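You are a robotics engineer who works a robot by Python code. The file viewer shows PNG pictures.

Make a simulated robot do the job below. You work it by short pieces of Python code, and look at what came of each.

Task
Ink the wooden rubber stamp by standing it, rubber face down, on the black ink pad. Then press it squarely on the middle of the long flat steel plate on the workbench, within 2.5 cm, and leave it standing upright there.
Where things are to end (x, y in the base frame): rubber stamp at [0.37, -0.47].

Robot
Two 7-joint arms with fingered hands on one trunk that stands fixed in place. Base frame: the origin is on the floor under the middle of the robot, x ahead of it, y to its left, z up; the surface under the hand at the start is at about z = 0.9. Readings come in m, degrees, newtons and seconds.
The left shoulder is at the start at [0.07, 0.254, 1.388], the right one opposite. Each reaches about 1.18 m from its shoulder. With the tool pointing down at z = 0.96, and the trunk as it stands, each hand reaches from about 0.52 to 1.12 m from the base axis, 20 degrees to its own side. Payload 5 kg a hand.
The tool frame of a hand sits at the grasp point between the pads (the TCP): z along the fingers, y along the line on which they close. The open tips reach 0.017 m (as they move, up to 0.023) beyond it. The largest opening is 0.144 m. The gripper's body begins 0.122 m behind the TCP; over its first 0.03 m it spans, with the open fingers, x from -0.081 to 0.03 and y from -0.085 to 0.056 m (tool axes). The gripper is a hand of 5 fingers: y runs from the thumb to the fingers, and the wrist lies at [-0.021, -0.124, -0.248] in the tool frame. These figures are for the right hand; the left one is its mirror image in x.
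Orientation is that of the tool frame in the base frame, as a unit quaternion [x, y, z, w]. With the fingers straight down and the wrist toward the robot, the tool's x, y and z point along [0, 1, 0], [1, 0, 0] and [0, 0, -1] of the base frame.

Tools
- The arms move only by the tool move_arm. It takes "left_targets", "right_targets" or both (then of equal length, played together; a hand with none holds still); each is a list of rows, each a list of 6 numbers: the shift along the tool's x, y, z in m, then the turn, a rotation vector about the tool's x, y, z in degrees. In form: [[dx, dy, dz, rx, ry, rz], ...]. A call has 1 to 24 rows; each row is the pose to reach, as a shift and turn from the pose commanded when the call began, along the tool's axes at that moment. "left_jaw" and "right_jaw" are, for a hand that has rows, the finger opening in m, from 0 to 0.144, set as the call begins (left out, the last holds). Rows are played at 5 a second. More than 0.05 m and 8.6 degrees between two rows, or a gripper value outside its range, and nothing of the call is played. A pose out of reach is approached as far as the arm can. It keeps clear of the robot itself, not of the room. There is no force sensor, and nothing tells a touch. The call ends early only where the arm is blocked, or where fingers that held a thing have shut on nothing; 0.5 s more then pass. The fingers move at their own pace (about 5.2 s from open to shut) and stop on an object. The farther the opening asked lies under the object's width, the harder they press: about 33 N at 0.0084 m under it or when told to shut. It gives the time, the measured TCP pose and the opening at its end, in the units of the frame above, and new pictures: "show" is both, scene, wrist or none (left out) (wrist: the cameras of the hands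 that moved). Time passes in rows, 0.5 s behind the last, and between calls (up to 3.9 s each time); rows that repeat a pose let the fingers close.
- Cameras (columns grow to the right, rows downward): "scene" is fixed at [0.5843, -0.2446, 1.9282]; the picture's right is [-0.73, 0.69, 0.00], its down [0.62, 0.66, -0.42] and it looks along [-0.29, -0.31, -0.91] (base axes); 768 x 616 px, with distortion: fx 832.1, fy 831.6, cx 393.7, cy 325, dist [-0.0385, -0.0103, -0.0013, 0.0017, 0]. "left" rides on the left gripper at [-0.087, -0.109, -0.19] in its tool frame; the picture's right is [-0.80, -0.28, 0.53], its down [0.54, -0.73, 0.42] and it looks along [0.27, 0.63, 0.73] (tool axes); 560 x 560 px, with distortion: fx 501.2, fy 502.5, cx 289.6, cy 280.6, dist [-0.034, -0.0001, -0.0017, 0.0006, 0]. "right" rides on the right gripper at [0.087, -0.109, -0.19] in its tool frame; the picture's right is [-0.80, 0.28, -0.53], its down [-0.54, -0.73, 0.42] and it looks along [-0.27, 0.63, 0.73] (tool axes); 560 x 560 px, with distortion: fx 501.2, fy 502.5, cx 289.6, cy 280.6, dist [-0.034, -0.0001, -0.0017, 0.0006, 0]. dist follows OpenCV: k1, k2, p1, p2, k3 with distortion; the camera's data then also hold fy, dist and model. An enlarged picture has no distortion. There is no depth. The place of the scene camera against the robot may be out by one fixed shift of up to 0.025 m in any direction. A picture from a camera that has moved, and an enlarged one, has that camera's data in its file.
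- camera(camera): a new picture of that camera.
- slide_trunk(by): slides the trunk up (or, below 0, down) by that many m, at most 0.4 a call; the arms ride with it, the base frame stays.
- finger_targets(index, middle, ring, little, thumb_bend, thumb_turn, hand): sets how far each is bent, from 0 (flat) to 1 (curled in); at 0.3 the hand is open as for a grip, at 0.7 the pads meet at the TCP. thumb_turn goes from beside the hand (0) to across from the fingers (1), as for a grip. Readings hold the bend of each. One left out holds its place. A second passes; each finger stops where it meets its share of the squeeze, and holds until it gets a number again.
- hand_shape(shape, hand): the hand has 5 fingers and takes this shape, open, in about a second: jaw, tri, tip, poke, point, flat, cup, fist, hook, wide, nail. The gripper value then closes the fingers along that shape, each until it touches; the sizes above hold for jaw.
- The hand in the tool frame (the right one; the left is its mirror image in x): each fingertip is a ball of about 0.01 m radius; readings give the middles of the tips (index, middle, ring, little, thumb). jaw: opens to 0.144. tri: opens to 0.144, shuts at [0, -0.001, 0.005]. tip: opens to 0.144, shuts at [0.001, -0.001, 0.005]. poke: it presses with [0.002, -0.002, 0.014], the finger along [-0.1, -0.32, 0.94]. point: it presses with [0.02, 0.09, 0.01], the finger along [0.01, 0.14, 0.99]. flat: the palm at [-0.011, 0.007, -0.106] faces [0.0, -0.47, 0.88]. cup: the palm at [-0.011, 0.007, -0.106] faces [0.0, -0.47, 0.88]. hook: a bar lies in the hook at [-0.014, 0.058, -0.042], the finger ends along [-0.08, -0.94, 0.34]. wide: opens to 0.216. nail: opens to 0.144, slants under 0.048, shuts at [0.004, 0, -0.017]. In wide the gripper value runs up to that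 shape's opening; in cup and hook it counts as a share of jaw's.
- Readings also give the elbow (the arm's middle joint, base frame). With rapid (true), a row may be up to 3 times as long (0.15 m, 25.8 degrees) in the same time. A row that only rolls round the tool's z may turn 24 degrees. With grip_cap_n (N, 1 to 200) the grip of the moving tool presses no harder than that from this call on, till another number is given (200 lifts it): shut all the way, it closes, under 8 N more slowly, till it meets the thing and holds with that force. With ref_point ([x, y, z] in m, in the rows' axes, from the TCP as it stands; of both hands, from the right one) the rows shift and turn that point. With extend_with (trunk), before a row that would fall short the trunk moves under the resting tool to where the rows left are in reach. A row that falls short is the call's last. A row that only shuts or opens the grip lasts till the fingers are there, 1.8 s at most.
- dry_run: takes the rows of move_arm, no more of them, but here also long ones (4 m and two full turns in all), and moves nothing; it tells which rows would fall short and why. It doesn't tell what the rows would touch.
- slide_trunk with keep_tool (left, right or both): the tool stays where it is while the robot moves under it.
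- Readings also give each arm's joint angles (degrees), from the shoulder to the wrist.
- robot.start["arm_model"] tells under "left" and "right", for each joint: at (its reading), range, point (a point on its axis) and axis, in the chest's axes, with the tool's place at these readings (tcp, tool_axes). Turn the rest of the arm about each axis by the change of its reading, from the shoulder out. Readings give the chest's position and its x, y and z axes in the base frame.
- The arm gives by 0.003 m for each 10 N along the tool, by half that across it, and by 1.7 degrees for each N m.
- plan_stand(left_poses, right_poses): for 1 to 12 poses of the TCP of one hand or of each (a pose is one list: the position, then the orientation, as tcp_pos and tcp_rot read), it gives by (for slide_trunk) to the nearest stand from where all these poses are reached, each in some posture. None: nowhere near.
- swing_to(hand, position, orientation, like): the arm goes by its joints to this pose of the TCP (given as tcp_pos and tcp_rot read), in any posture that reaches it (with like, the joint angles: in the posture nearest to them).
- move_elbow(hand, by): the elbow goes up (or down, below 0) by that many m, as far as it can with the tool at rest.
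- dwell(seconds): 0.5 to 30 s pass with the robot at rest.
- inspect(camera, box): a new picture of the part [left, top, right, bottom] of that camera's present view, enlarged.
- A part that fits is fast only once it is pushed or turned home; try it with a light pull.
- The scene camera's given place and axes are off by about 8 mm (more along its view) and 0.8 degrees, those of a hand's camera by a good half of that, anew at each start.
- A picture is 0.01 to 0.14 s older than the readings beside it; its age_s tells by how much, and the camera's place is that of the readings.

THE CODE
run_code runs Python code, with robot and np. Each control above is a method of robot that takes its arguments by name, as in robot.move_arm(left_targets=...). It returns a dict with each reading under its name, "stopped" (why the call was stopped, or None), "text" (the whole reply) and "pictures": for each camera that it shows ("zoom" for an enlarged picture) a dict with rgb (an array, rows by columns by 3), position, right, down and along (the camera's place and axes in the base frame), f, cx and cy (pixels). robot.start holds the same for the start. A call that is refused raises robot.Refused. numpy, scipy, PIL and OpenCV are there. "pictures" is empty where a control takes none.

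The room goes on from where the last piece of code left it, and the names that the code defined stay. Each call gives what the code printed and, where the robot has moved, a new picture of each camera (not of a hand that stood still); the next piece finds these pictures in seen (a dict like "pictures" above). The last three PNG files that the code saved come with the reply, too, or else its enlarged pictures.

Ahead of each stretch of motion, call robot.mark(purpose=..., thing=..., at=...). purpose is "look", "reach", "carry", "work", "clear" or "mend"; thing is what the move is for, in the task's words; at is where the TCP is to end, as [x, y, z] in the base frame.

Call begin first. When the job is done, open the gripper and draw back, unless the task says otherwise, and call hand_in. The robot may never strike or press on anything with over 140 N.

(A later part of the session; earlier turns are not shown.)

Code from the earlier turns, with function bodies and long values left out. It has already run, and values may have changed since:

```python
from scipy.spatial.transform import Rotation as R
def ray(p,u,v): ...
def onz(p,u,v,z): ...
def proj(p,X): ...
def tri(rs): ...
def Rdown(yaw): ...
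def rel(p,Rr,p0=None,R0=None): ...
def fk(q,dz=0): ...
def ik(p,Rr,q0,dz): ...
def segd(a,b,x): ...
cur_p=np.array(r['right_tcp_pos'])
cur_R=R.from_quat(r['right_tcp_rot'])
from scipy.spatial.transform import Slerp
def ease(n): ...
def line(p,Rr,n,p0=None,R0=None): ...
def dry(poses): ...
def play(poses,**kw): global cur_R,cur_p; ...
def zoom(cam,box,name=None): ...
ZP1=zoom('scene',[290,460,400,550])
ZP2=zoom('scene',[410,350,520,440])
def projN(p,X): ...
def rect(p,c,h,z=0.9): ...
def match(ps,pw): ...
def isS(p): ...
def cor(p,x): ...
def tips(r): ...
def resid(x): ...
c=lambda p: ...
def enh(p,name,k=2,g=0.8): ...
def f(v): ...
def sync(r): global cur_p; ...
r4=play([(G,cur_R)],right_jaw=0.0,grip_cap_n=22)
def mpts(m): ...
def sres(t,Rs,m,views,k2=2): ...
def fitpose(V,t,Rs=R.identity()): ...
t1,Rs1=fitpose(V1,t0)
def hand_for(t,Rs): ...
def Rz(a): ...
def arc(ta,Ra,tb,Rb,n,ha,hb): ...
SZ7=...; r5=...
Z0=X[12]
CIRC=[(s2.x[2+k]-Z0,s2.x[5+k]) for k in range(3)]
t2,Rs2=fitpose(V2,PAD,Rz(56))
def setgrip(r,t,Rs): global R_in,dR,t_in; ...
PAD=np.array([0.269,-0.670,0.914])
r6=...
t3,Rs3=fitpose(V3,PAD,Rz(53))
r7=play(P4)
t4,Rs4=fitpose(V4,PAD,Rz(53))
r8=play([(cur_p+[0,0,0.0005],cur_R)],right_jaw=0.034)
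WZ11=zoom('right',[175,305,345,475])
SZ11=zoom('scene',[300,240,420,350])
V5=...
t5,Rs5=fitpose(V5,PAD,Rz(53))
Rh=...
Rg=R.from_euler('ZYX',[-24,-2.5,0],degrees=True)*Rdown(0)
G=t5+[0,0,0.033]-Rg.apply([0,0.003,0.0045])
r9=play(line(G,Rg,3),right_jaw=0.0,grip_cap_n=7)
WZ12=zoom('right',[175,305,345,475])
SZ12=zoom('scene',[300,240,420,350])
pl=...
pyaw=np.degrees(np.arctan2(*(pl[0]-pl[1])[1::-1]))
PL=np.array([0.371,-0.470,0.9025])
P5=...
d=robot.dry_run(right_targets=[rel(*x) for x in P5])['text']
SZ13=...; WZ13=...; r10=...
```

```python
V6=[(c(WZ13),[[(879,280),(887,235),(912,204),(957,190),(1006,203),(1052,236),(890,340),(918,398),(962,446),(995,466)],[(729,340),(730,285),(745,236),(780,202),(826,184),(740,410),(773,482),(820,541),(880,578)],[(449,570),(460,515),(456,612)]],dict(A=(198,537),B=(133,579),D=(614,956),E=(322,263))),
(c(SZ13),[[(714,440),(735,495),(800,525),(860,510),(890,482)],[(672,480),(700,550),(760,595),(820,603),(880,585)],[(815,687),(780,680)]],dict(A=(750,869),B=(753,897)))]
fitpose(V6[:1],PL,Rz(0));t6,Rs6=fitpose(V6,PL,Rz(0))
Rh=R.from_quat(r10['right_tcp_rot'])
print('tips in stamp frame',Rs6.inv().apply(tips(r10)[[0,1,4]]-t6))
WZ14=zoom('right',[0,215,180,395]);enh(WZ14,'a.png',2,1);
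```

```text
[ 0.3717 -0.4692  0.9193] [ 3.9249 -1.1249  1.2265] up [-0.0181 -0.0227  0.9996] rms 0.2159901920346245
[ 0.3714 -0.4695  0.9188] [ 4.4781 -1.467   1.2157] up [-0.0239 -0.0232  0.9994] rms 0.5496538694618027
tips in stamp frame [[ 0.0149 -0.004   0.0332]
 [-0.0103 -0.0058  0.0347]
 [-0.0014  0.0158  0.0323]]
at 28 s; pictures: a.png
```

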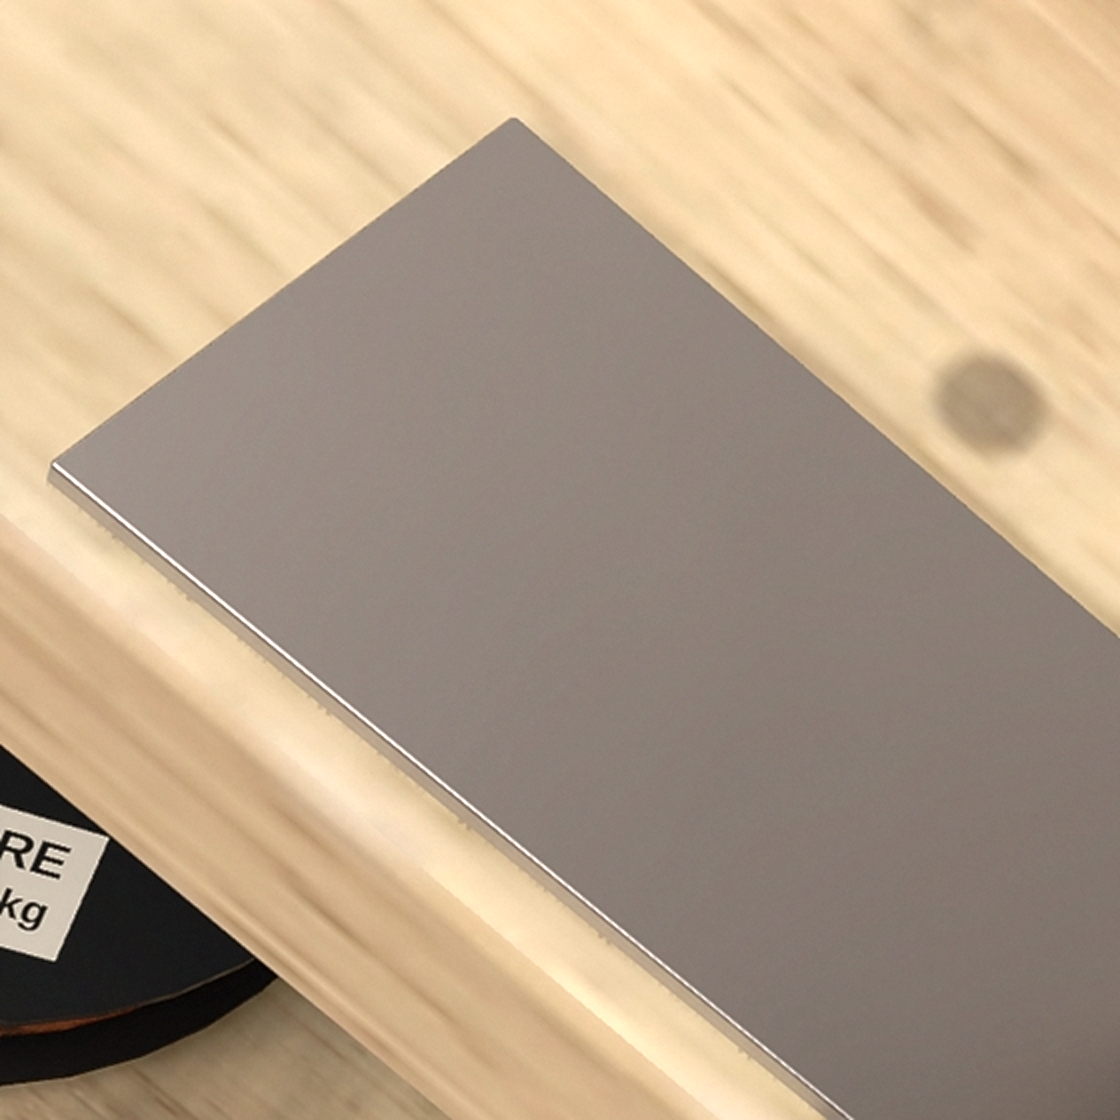

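```python
w=c(WZ14)
print('bottom',onz(w,47/2,483/2,Z0))
for dz in (0.002,0.003,0.004,0.005,0.006): print(dz,onz(w,51/2,462/2,Z0+dz),onz(w,514/2,116/2,Z0+dz))
print(tri([ray(w,51/2,462/2),ray(c(ZP1),379,518)]),tri([ray(w,514/2,116/2),ray(c(ZP1),188,315)]),tri([ray(w,991/2,402/2),ray(c(ZP1),334,94)]))
print(onz(c(seen['right']),399,507,0.905))
```

```text
bottom [ 0.4956 -0.4417  0.9004]
0.002 [ 0.4962 -0.4423  0.9024] [ 0.4974 -0.4937  0.9024]
0.003 [ 0.4959 -0.4419  0.9034] [ 0.4971 -0.493   0.9034]
0.004 [ 0.4956 -0.4414  0.9044] [ 0.4969 -0.4924  0.9044]
0.005 [ 0.4954 -0.441   0.9054] [ 0.4966 -0.4917  0.9054]
0.006 [ 0.4951 -0.4406  0.9064] [ 0.4963 -0.4911  0.9064]
(array([ 0.4953, -0.4414,  0.9051]), [np.float64(0.0002895482400363788), np.float64(0.00028954824003631286)]) (array([ 0.4968, -0.493 ,  0.9038]), [np.float64(0.0002841432823435465), np.float64(0.000284143282343527)]) (array([ 0.45  , -0.5067,  0.9008]), [np.float64(0.0004019915125347468), np.float64(0.00040199151253476895)])
[ 0.2515 -0.4982  0.905 ]
at 28 s; pictures: none, as the robot has not moved
```

```python
t6,Rs6=fitpose(V6[:1],PL,Rz(0))
setgrip(r10,t6,Rs6)
PL=np.array([0.3712,-0.470,0.9045])
sl=Slerp([0,1],R.concatenate([Rs6,Rz(1.3)]))
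P6=[hand_for(np.r_[t6[:2]+(PL-t6)[:2]*a,PL[2]+h],sl(a)) for a,h in [(0.3,0.0125),(0.7,0.009),(1,0.0055),(1,0.0025),(1,0.0),(1,-0.002),(1,-0.004),(1,-0.0055),(1,-0.007)]]
robot.mark(purpose='work',thing='press the wooden rubber stamp on the steel plate',at=P6[-1][0].tolist())
r11=play(P6)
WZ15=zoom('right',[175,305,355,485]);enh(WZ15,'a.png',2,0.8)
SZ15=zoom('scene',[340,390,460,500]);enh(SZ15,'c.png',2,0.7)
```

```text
[ 0.3717 -0.4692  0.9193] [ 3.9249 -1.1249  1.2265] up [-0.0181 -0.0227  0.9996] rms 0.2159901920346245
stopped None cmd [ 0.3709 -0.4681  0.9351] [ 0.9963  0.0792 -0.0087  0.0319]
time: 29.9
right_tcp_pos: [0.3714, -0.4661, 0.9396]
right_tcp_rot: [0.996, 0.079, -0.008, 0.033]
right_grip_width: 0.0007
right_shape: tri
right_bend: [0.7, 0.71, 1.0, 1.0, 0.68, 1.0]
right_fingertips: [[0.0118, 0.0082, 0.0066], [-0.0114, 0.0063, 0.0041], [-0.0367, -0.0058, -0.0919], [-0.0526, -0.0083, -0.0993], [0.0008, -0.0153, 0.0039]]
right_joint angles: [-26.5, 11.7, 2.1, 117.2, -29.2, -87.6, 84.8]
right_elbow: [-0.1038, -0.35, 1.211]
right joints allow a turn about the tool's z of: [70.0, -120.0]
trunk travel left (down, up): [-0.735, 0.205]
chest position: [0.0052, -0.002, 1.6373]
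chest axes: [[1.0, 0.0, -0.0037], [0.0, 1.0, 0.0014], [0.0037, -0.0014, 1.0]]
at 30 s; pictures: scene, right, a.png, c.png
```

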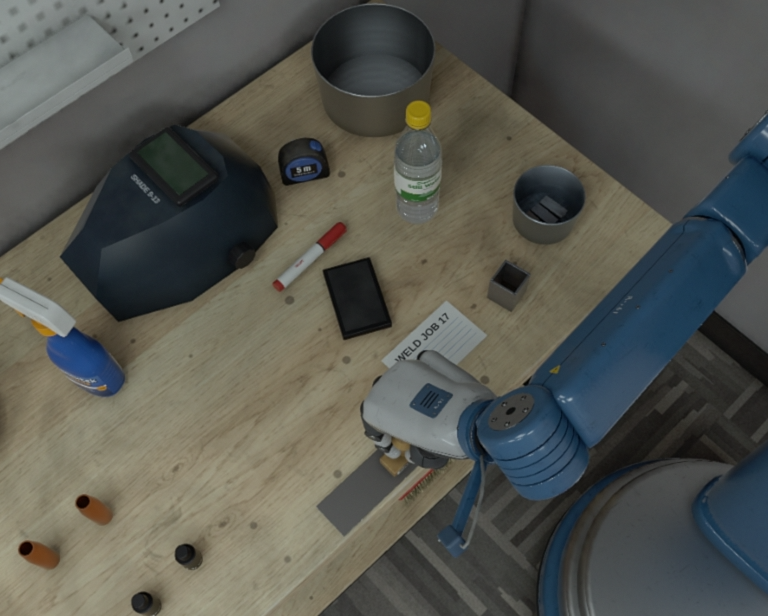

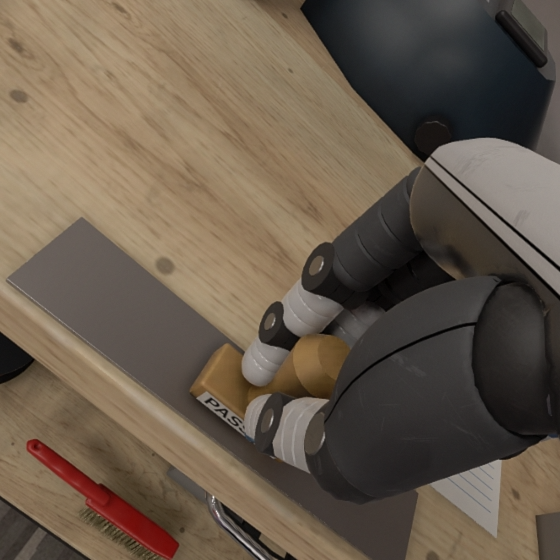

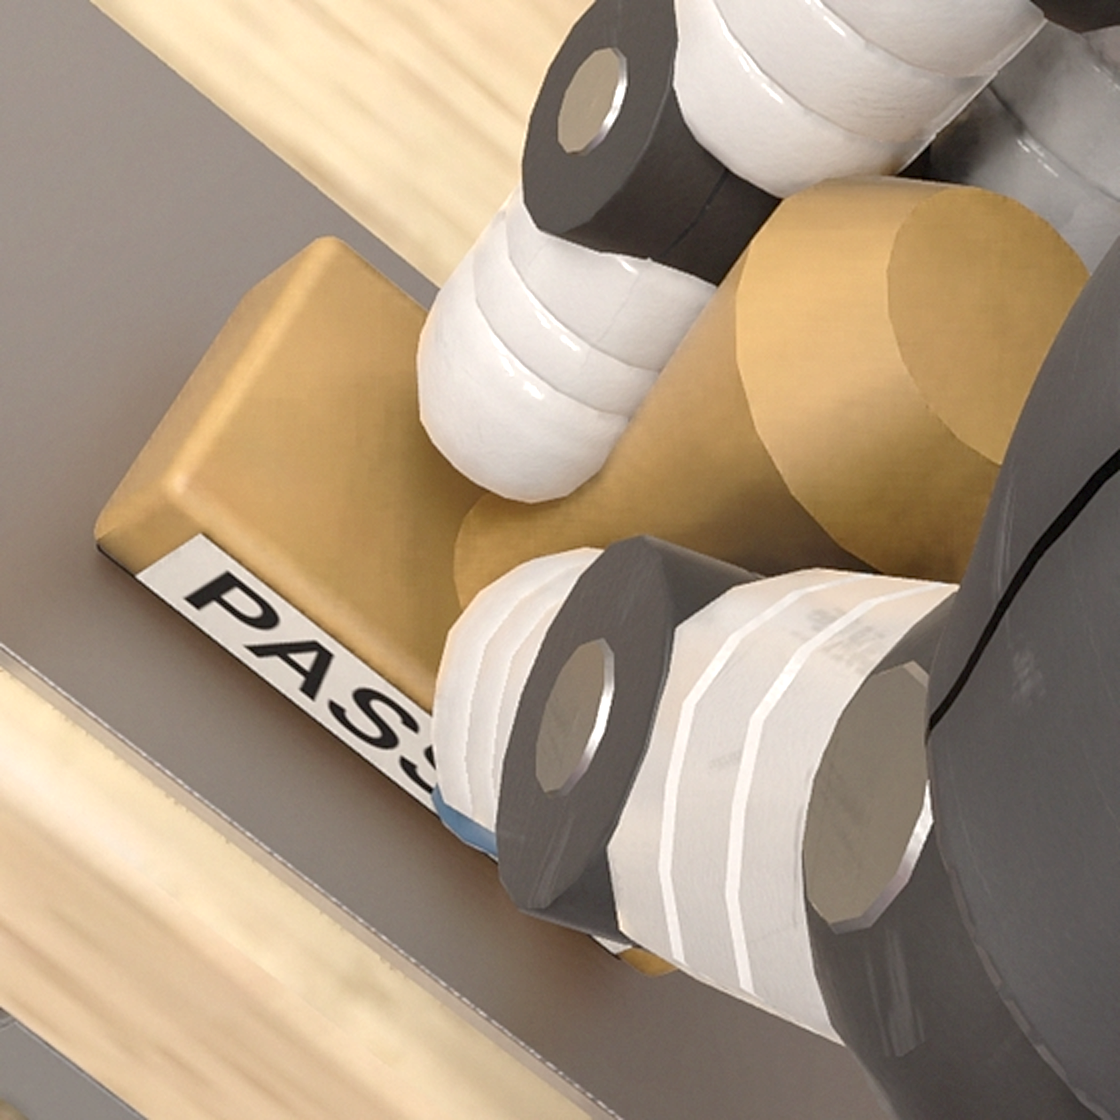

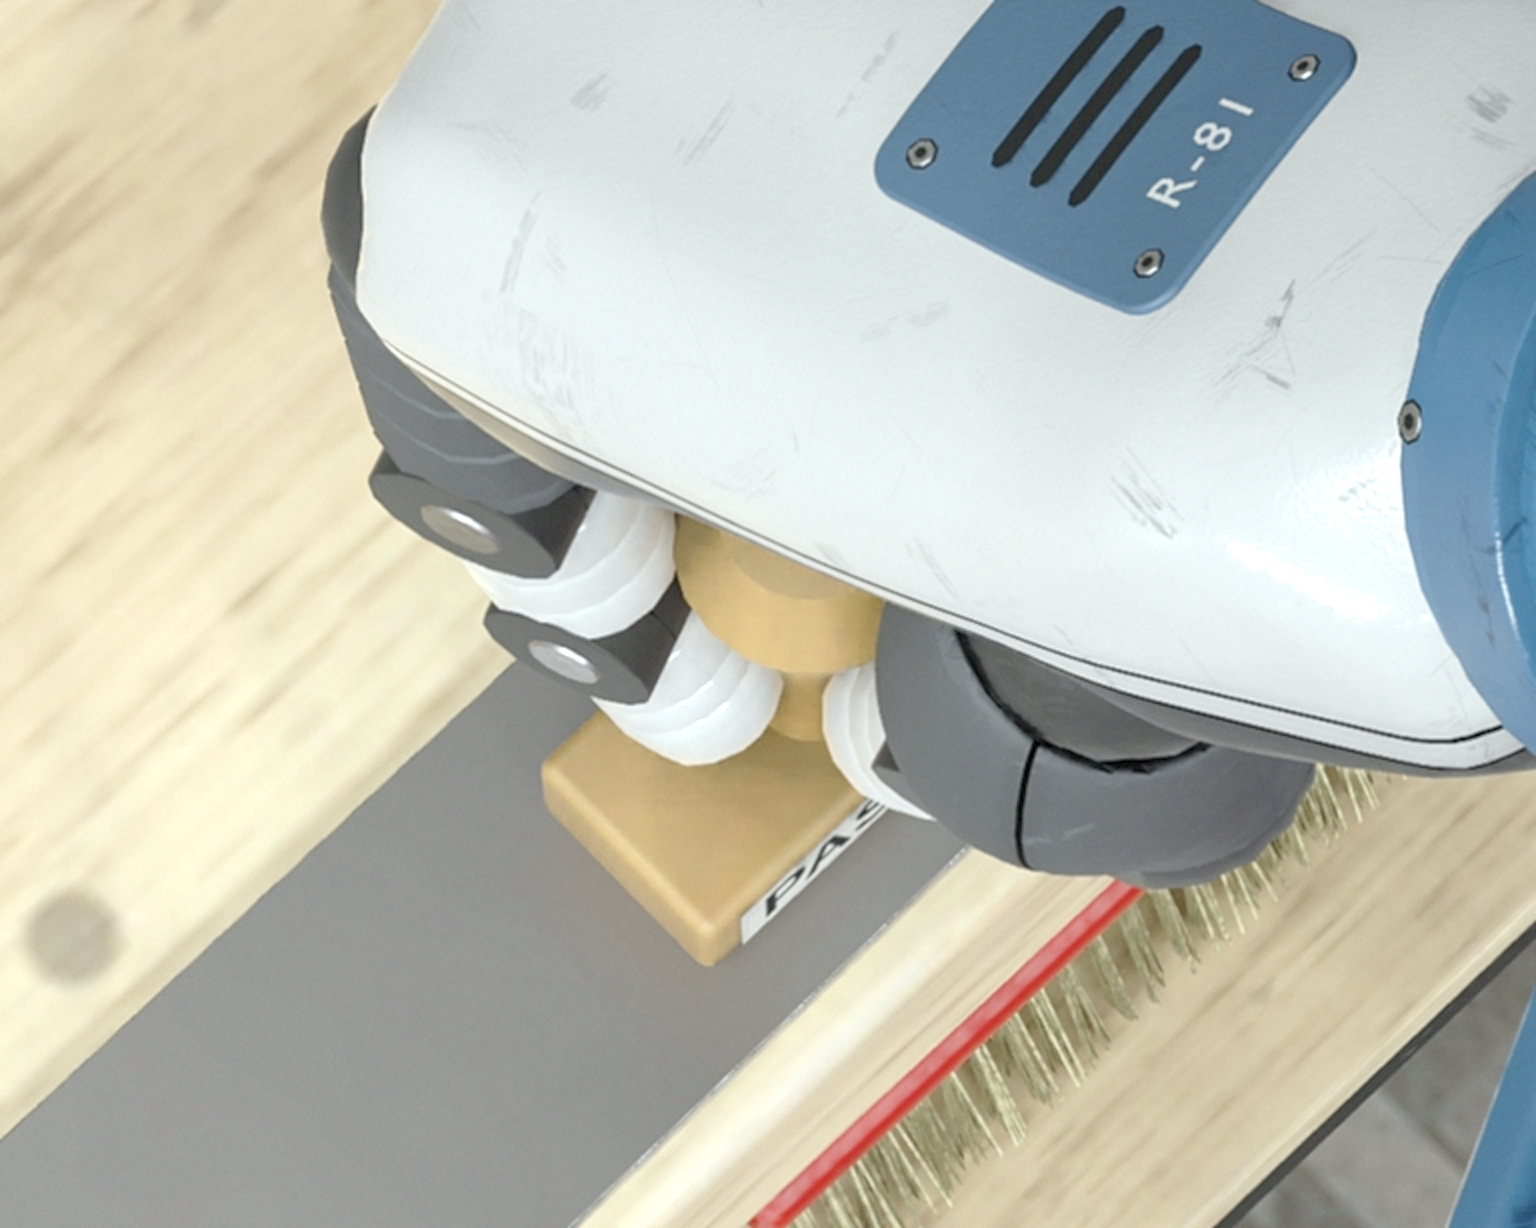

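```python
V7=[(c(WZ15),[[(887,275),(894,230),(920,199),(965,185),(1014,199),(1058,232),(897,335),(925,396),(968,442),(1000,463)],[(736,335),(737,280),(752,231),(787,197),(833,178),(747,405),(780,477),(827,536),(878,570)],[(454,565),(465,510),(461,607)]],dict(A=(202,533),B=(136,575),D=(617,953),E=(326,258)))]
t7,Rs7=fitpose(V7,PL,Rz(0))
if Rs7.apply([0,0,1])[2]>0.9997 and abs(t7[2]-0.9045)<0.003:
    robot.mark(purpose='clear',thing='wooden rubber stamp',at=(cur_p+[0,0,0.005]).tolist())
    r12=play([(cur_p+[0,0,h],cur_R) for h in (0.002,0.004,0.005,0.006,0.007)],right_jaw=0.065)
```

```text
[ 0.3735 -0.4689  0.9016] [ 1.1461 -0.1473  0.2788] up [-0.0025 -0.0049  1.    ] rms 0.20914298592933928
stopped None cmd [ 0.3709 -0.4681  0.9421] [ 0.9963  0.0792 -0.0087  0.0319]
time: 31.4
right_tcp_pos: [0.3708, -0.4665, 0.9421]
right_tcp_rot: [0.996, 0.079, -0.009, 0.031]
right_grip_width: 0.0508
right_shape: tri
right_bend: [0.55, 0.56, 0.97, 0.97, 0.55, 1.0]
right_fingertips: [[0.0134, 0.0359, 0.0054], [-0.0118, 0.0363, 0.0057], [-0.0354, -0.0102, -0.0816], [-0.0523, -0.0118, -0.0905], [-0.0007, -0.0399, 0.0039]]
right_joint angles: [-26.7, 11.6, 2.2, 117.8, -29.2, -88.1, 84.4]
right_elbow: [-0.1054, -0.3505, 1.2109]
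right joints allow a turn about the tool's z of: [70.0, -120.0]
trunk travel left (down, up): [-0.735, 0.205]
chest position: [0.0073, -0.0028, 1.6372]
chest axes: [[1.0, 0.0, -0.004], [0.0, 1.0, 0.0017], [0.004, -0.0017, 1.0]]
at 31 s; pictures: scene, right
```

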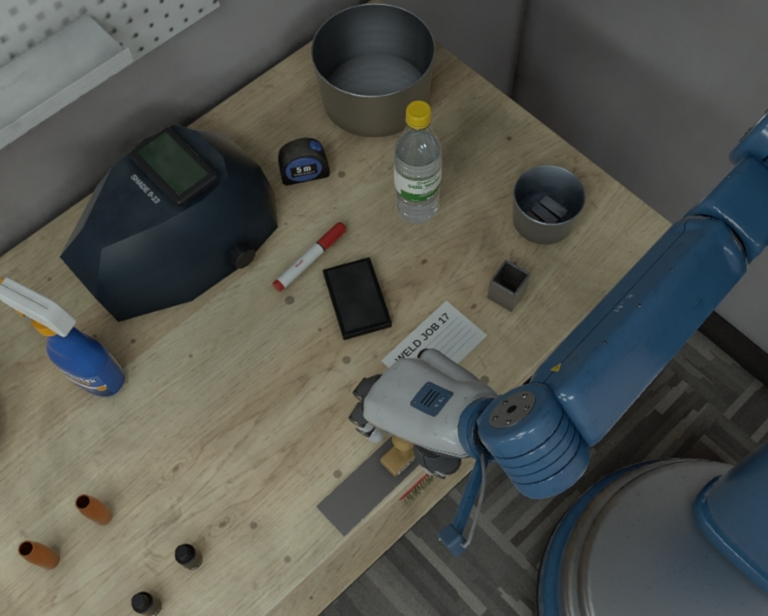

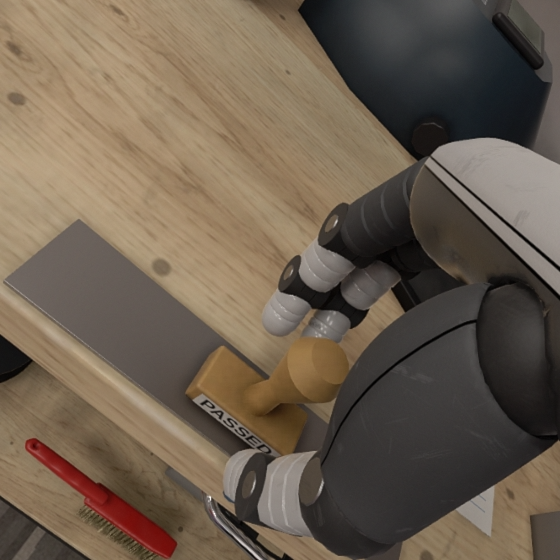

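```python
a=cur_p.copy();b=np.array([0.39,-0.55,1.13]);c1=a+[0,0,0.09];c2=a+[0,0,0.17]
sl=Slerp([0,1],R.concatenate([cur_R,Rdown(-68)]))
P7=[((1-s)**3*a+3*s*(1-s)**2*c1+3*s*s*(1-s)*c2+s**3*b,sl(s*s)) for s in ease(12)]
d=robot.dry_run(right_targets=[rel(*x) for x in P7])['text'];print(d)
if 'every row is in reach' in d:
    robot.mark(purpose='clear',thing='wooden rubber stamp',at=b.tolist())
    r13=play(P7,right_jaw=0.13)
    ZE=zoom('scene',[290,330,530,550]);enh(ZE,'a.png',2,1)
```

```text
every row is in reach
right fingertips at the last pose, as now bent (base frame): [[0.415, -0.582, 1.126], [0.393, -0.591, 1.126], [0.352, -0.552, 1.211], [0.336, -0.557, 1.219], [0.372, -0.507, 1.127]]
stopped None cmd [ 0.39 -0.55  1.13] [ 0.9816  0.1908  0.     -0.    ]
time: 34.3
right_tcp_pos: [0.3901, -0.549, 1.1309]
right_tcp_rot: [0.981, 0.193, 0.0, -0.003]
right_grip_width: 0.1305
right_shape: tri
right_bend: [0.34, 0.34, 0.95, 0.96, 0.34, 0.98]
right_fingertips: [[0.0132, 0.0748, 0.0057], [-0.0122, 0.0754, 0.0065], [-0.0351, -0.0101, -0.0782], [-0.0519, -0.0123, -0.0883], [-0.0003, -0.0758, 0.0036]]
right_joint angles: [-27.1, 23.5, 20.4, 136.4, -3.0, -97.5, 62.8]
right_elbow: [-0.0936, -0.4568, 1.248]
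right joints allow a turn about the tool's z of: [60.0, -360.0]
trunk travel left (down, up): [-0.735, 0.205]
chest position: [0.0071, -0.005, 1.6382]
chest axes: [[1.0, 0.0, -0.004], [0.0, 1.0, 0.0026], [0.004, -0.0026, 1.0]]
at 34 s; pictures: scene, right, a.png
```

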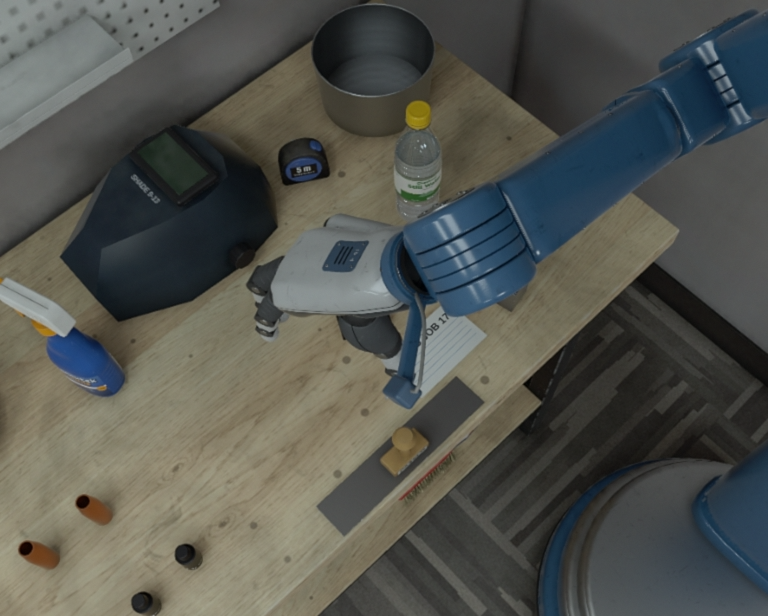

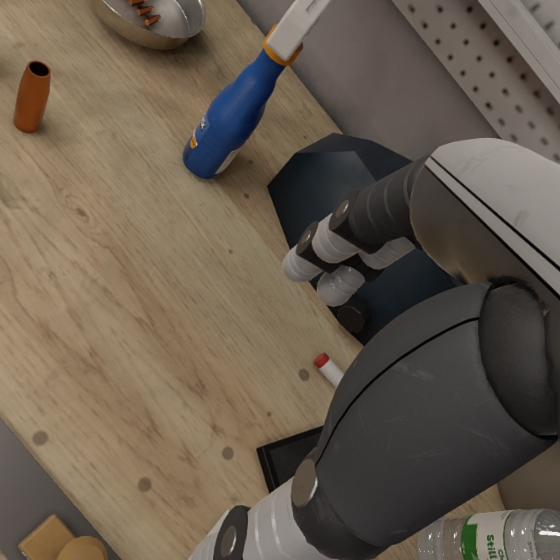

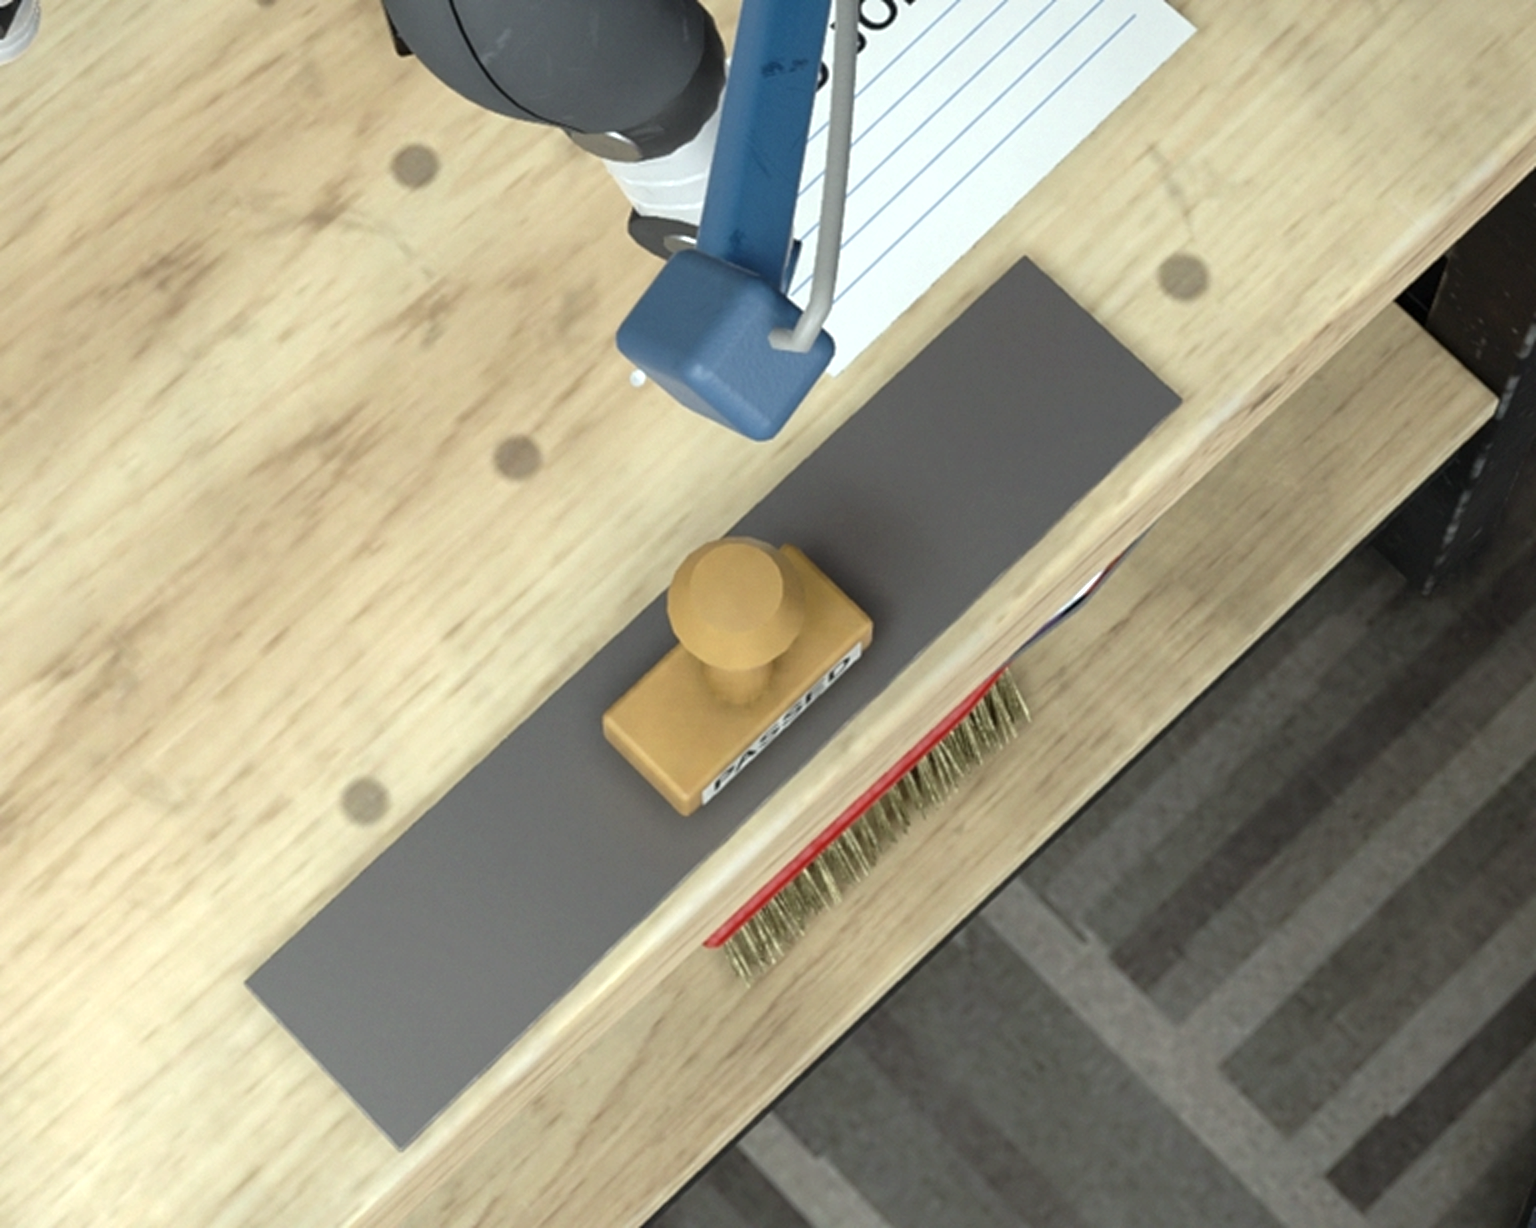

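```python
e=c(ZE)
pm=np.mean([onz(e,u/2,v/2,0.9044) for u,v in [(245,983),(1025,255),(1183,400),(403,1149)]],0)
k=onz(e,736/2,585/2,0.9044+CIRC[0][0]);print(pm,k,np.linalg.norm((k-pm)[:2]))
print('pad shift',onz(c(SZ12),608/2,1020/2,0.915)-onz(c(SZ7),620/2,1041/2,0.915))
```

```text
[ 0.3716 -0.4704  0.9044] [ 0.3702 -0.4685  0.9796] 0.0023411384480018656
pad shift [-0.0008 -0.0031  0.    ]
at 34 s; pictures: none, as the robot has not moved
```

Request:
hand_in()

```text
Handed in.
```

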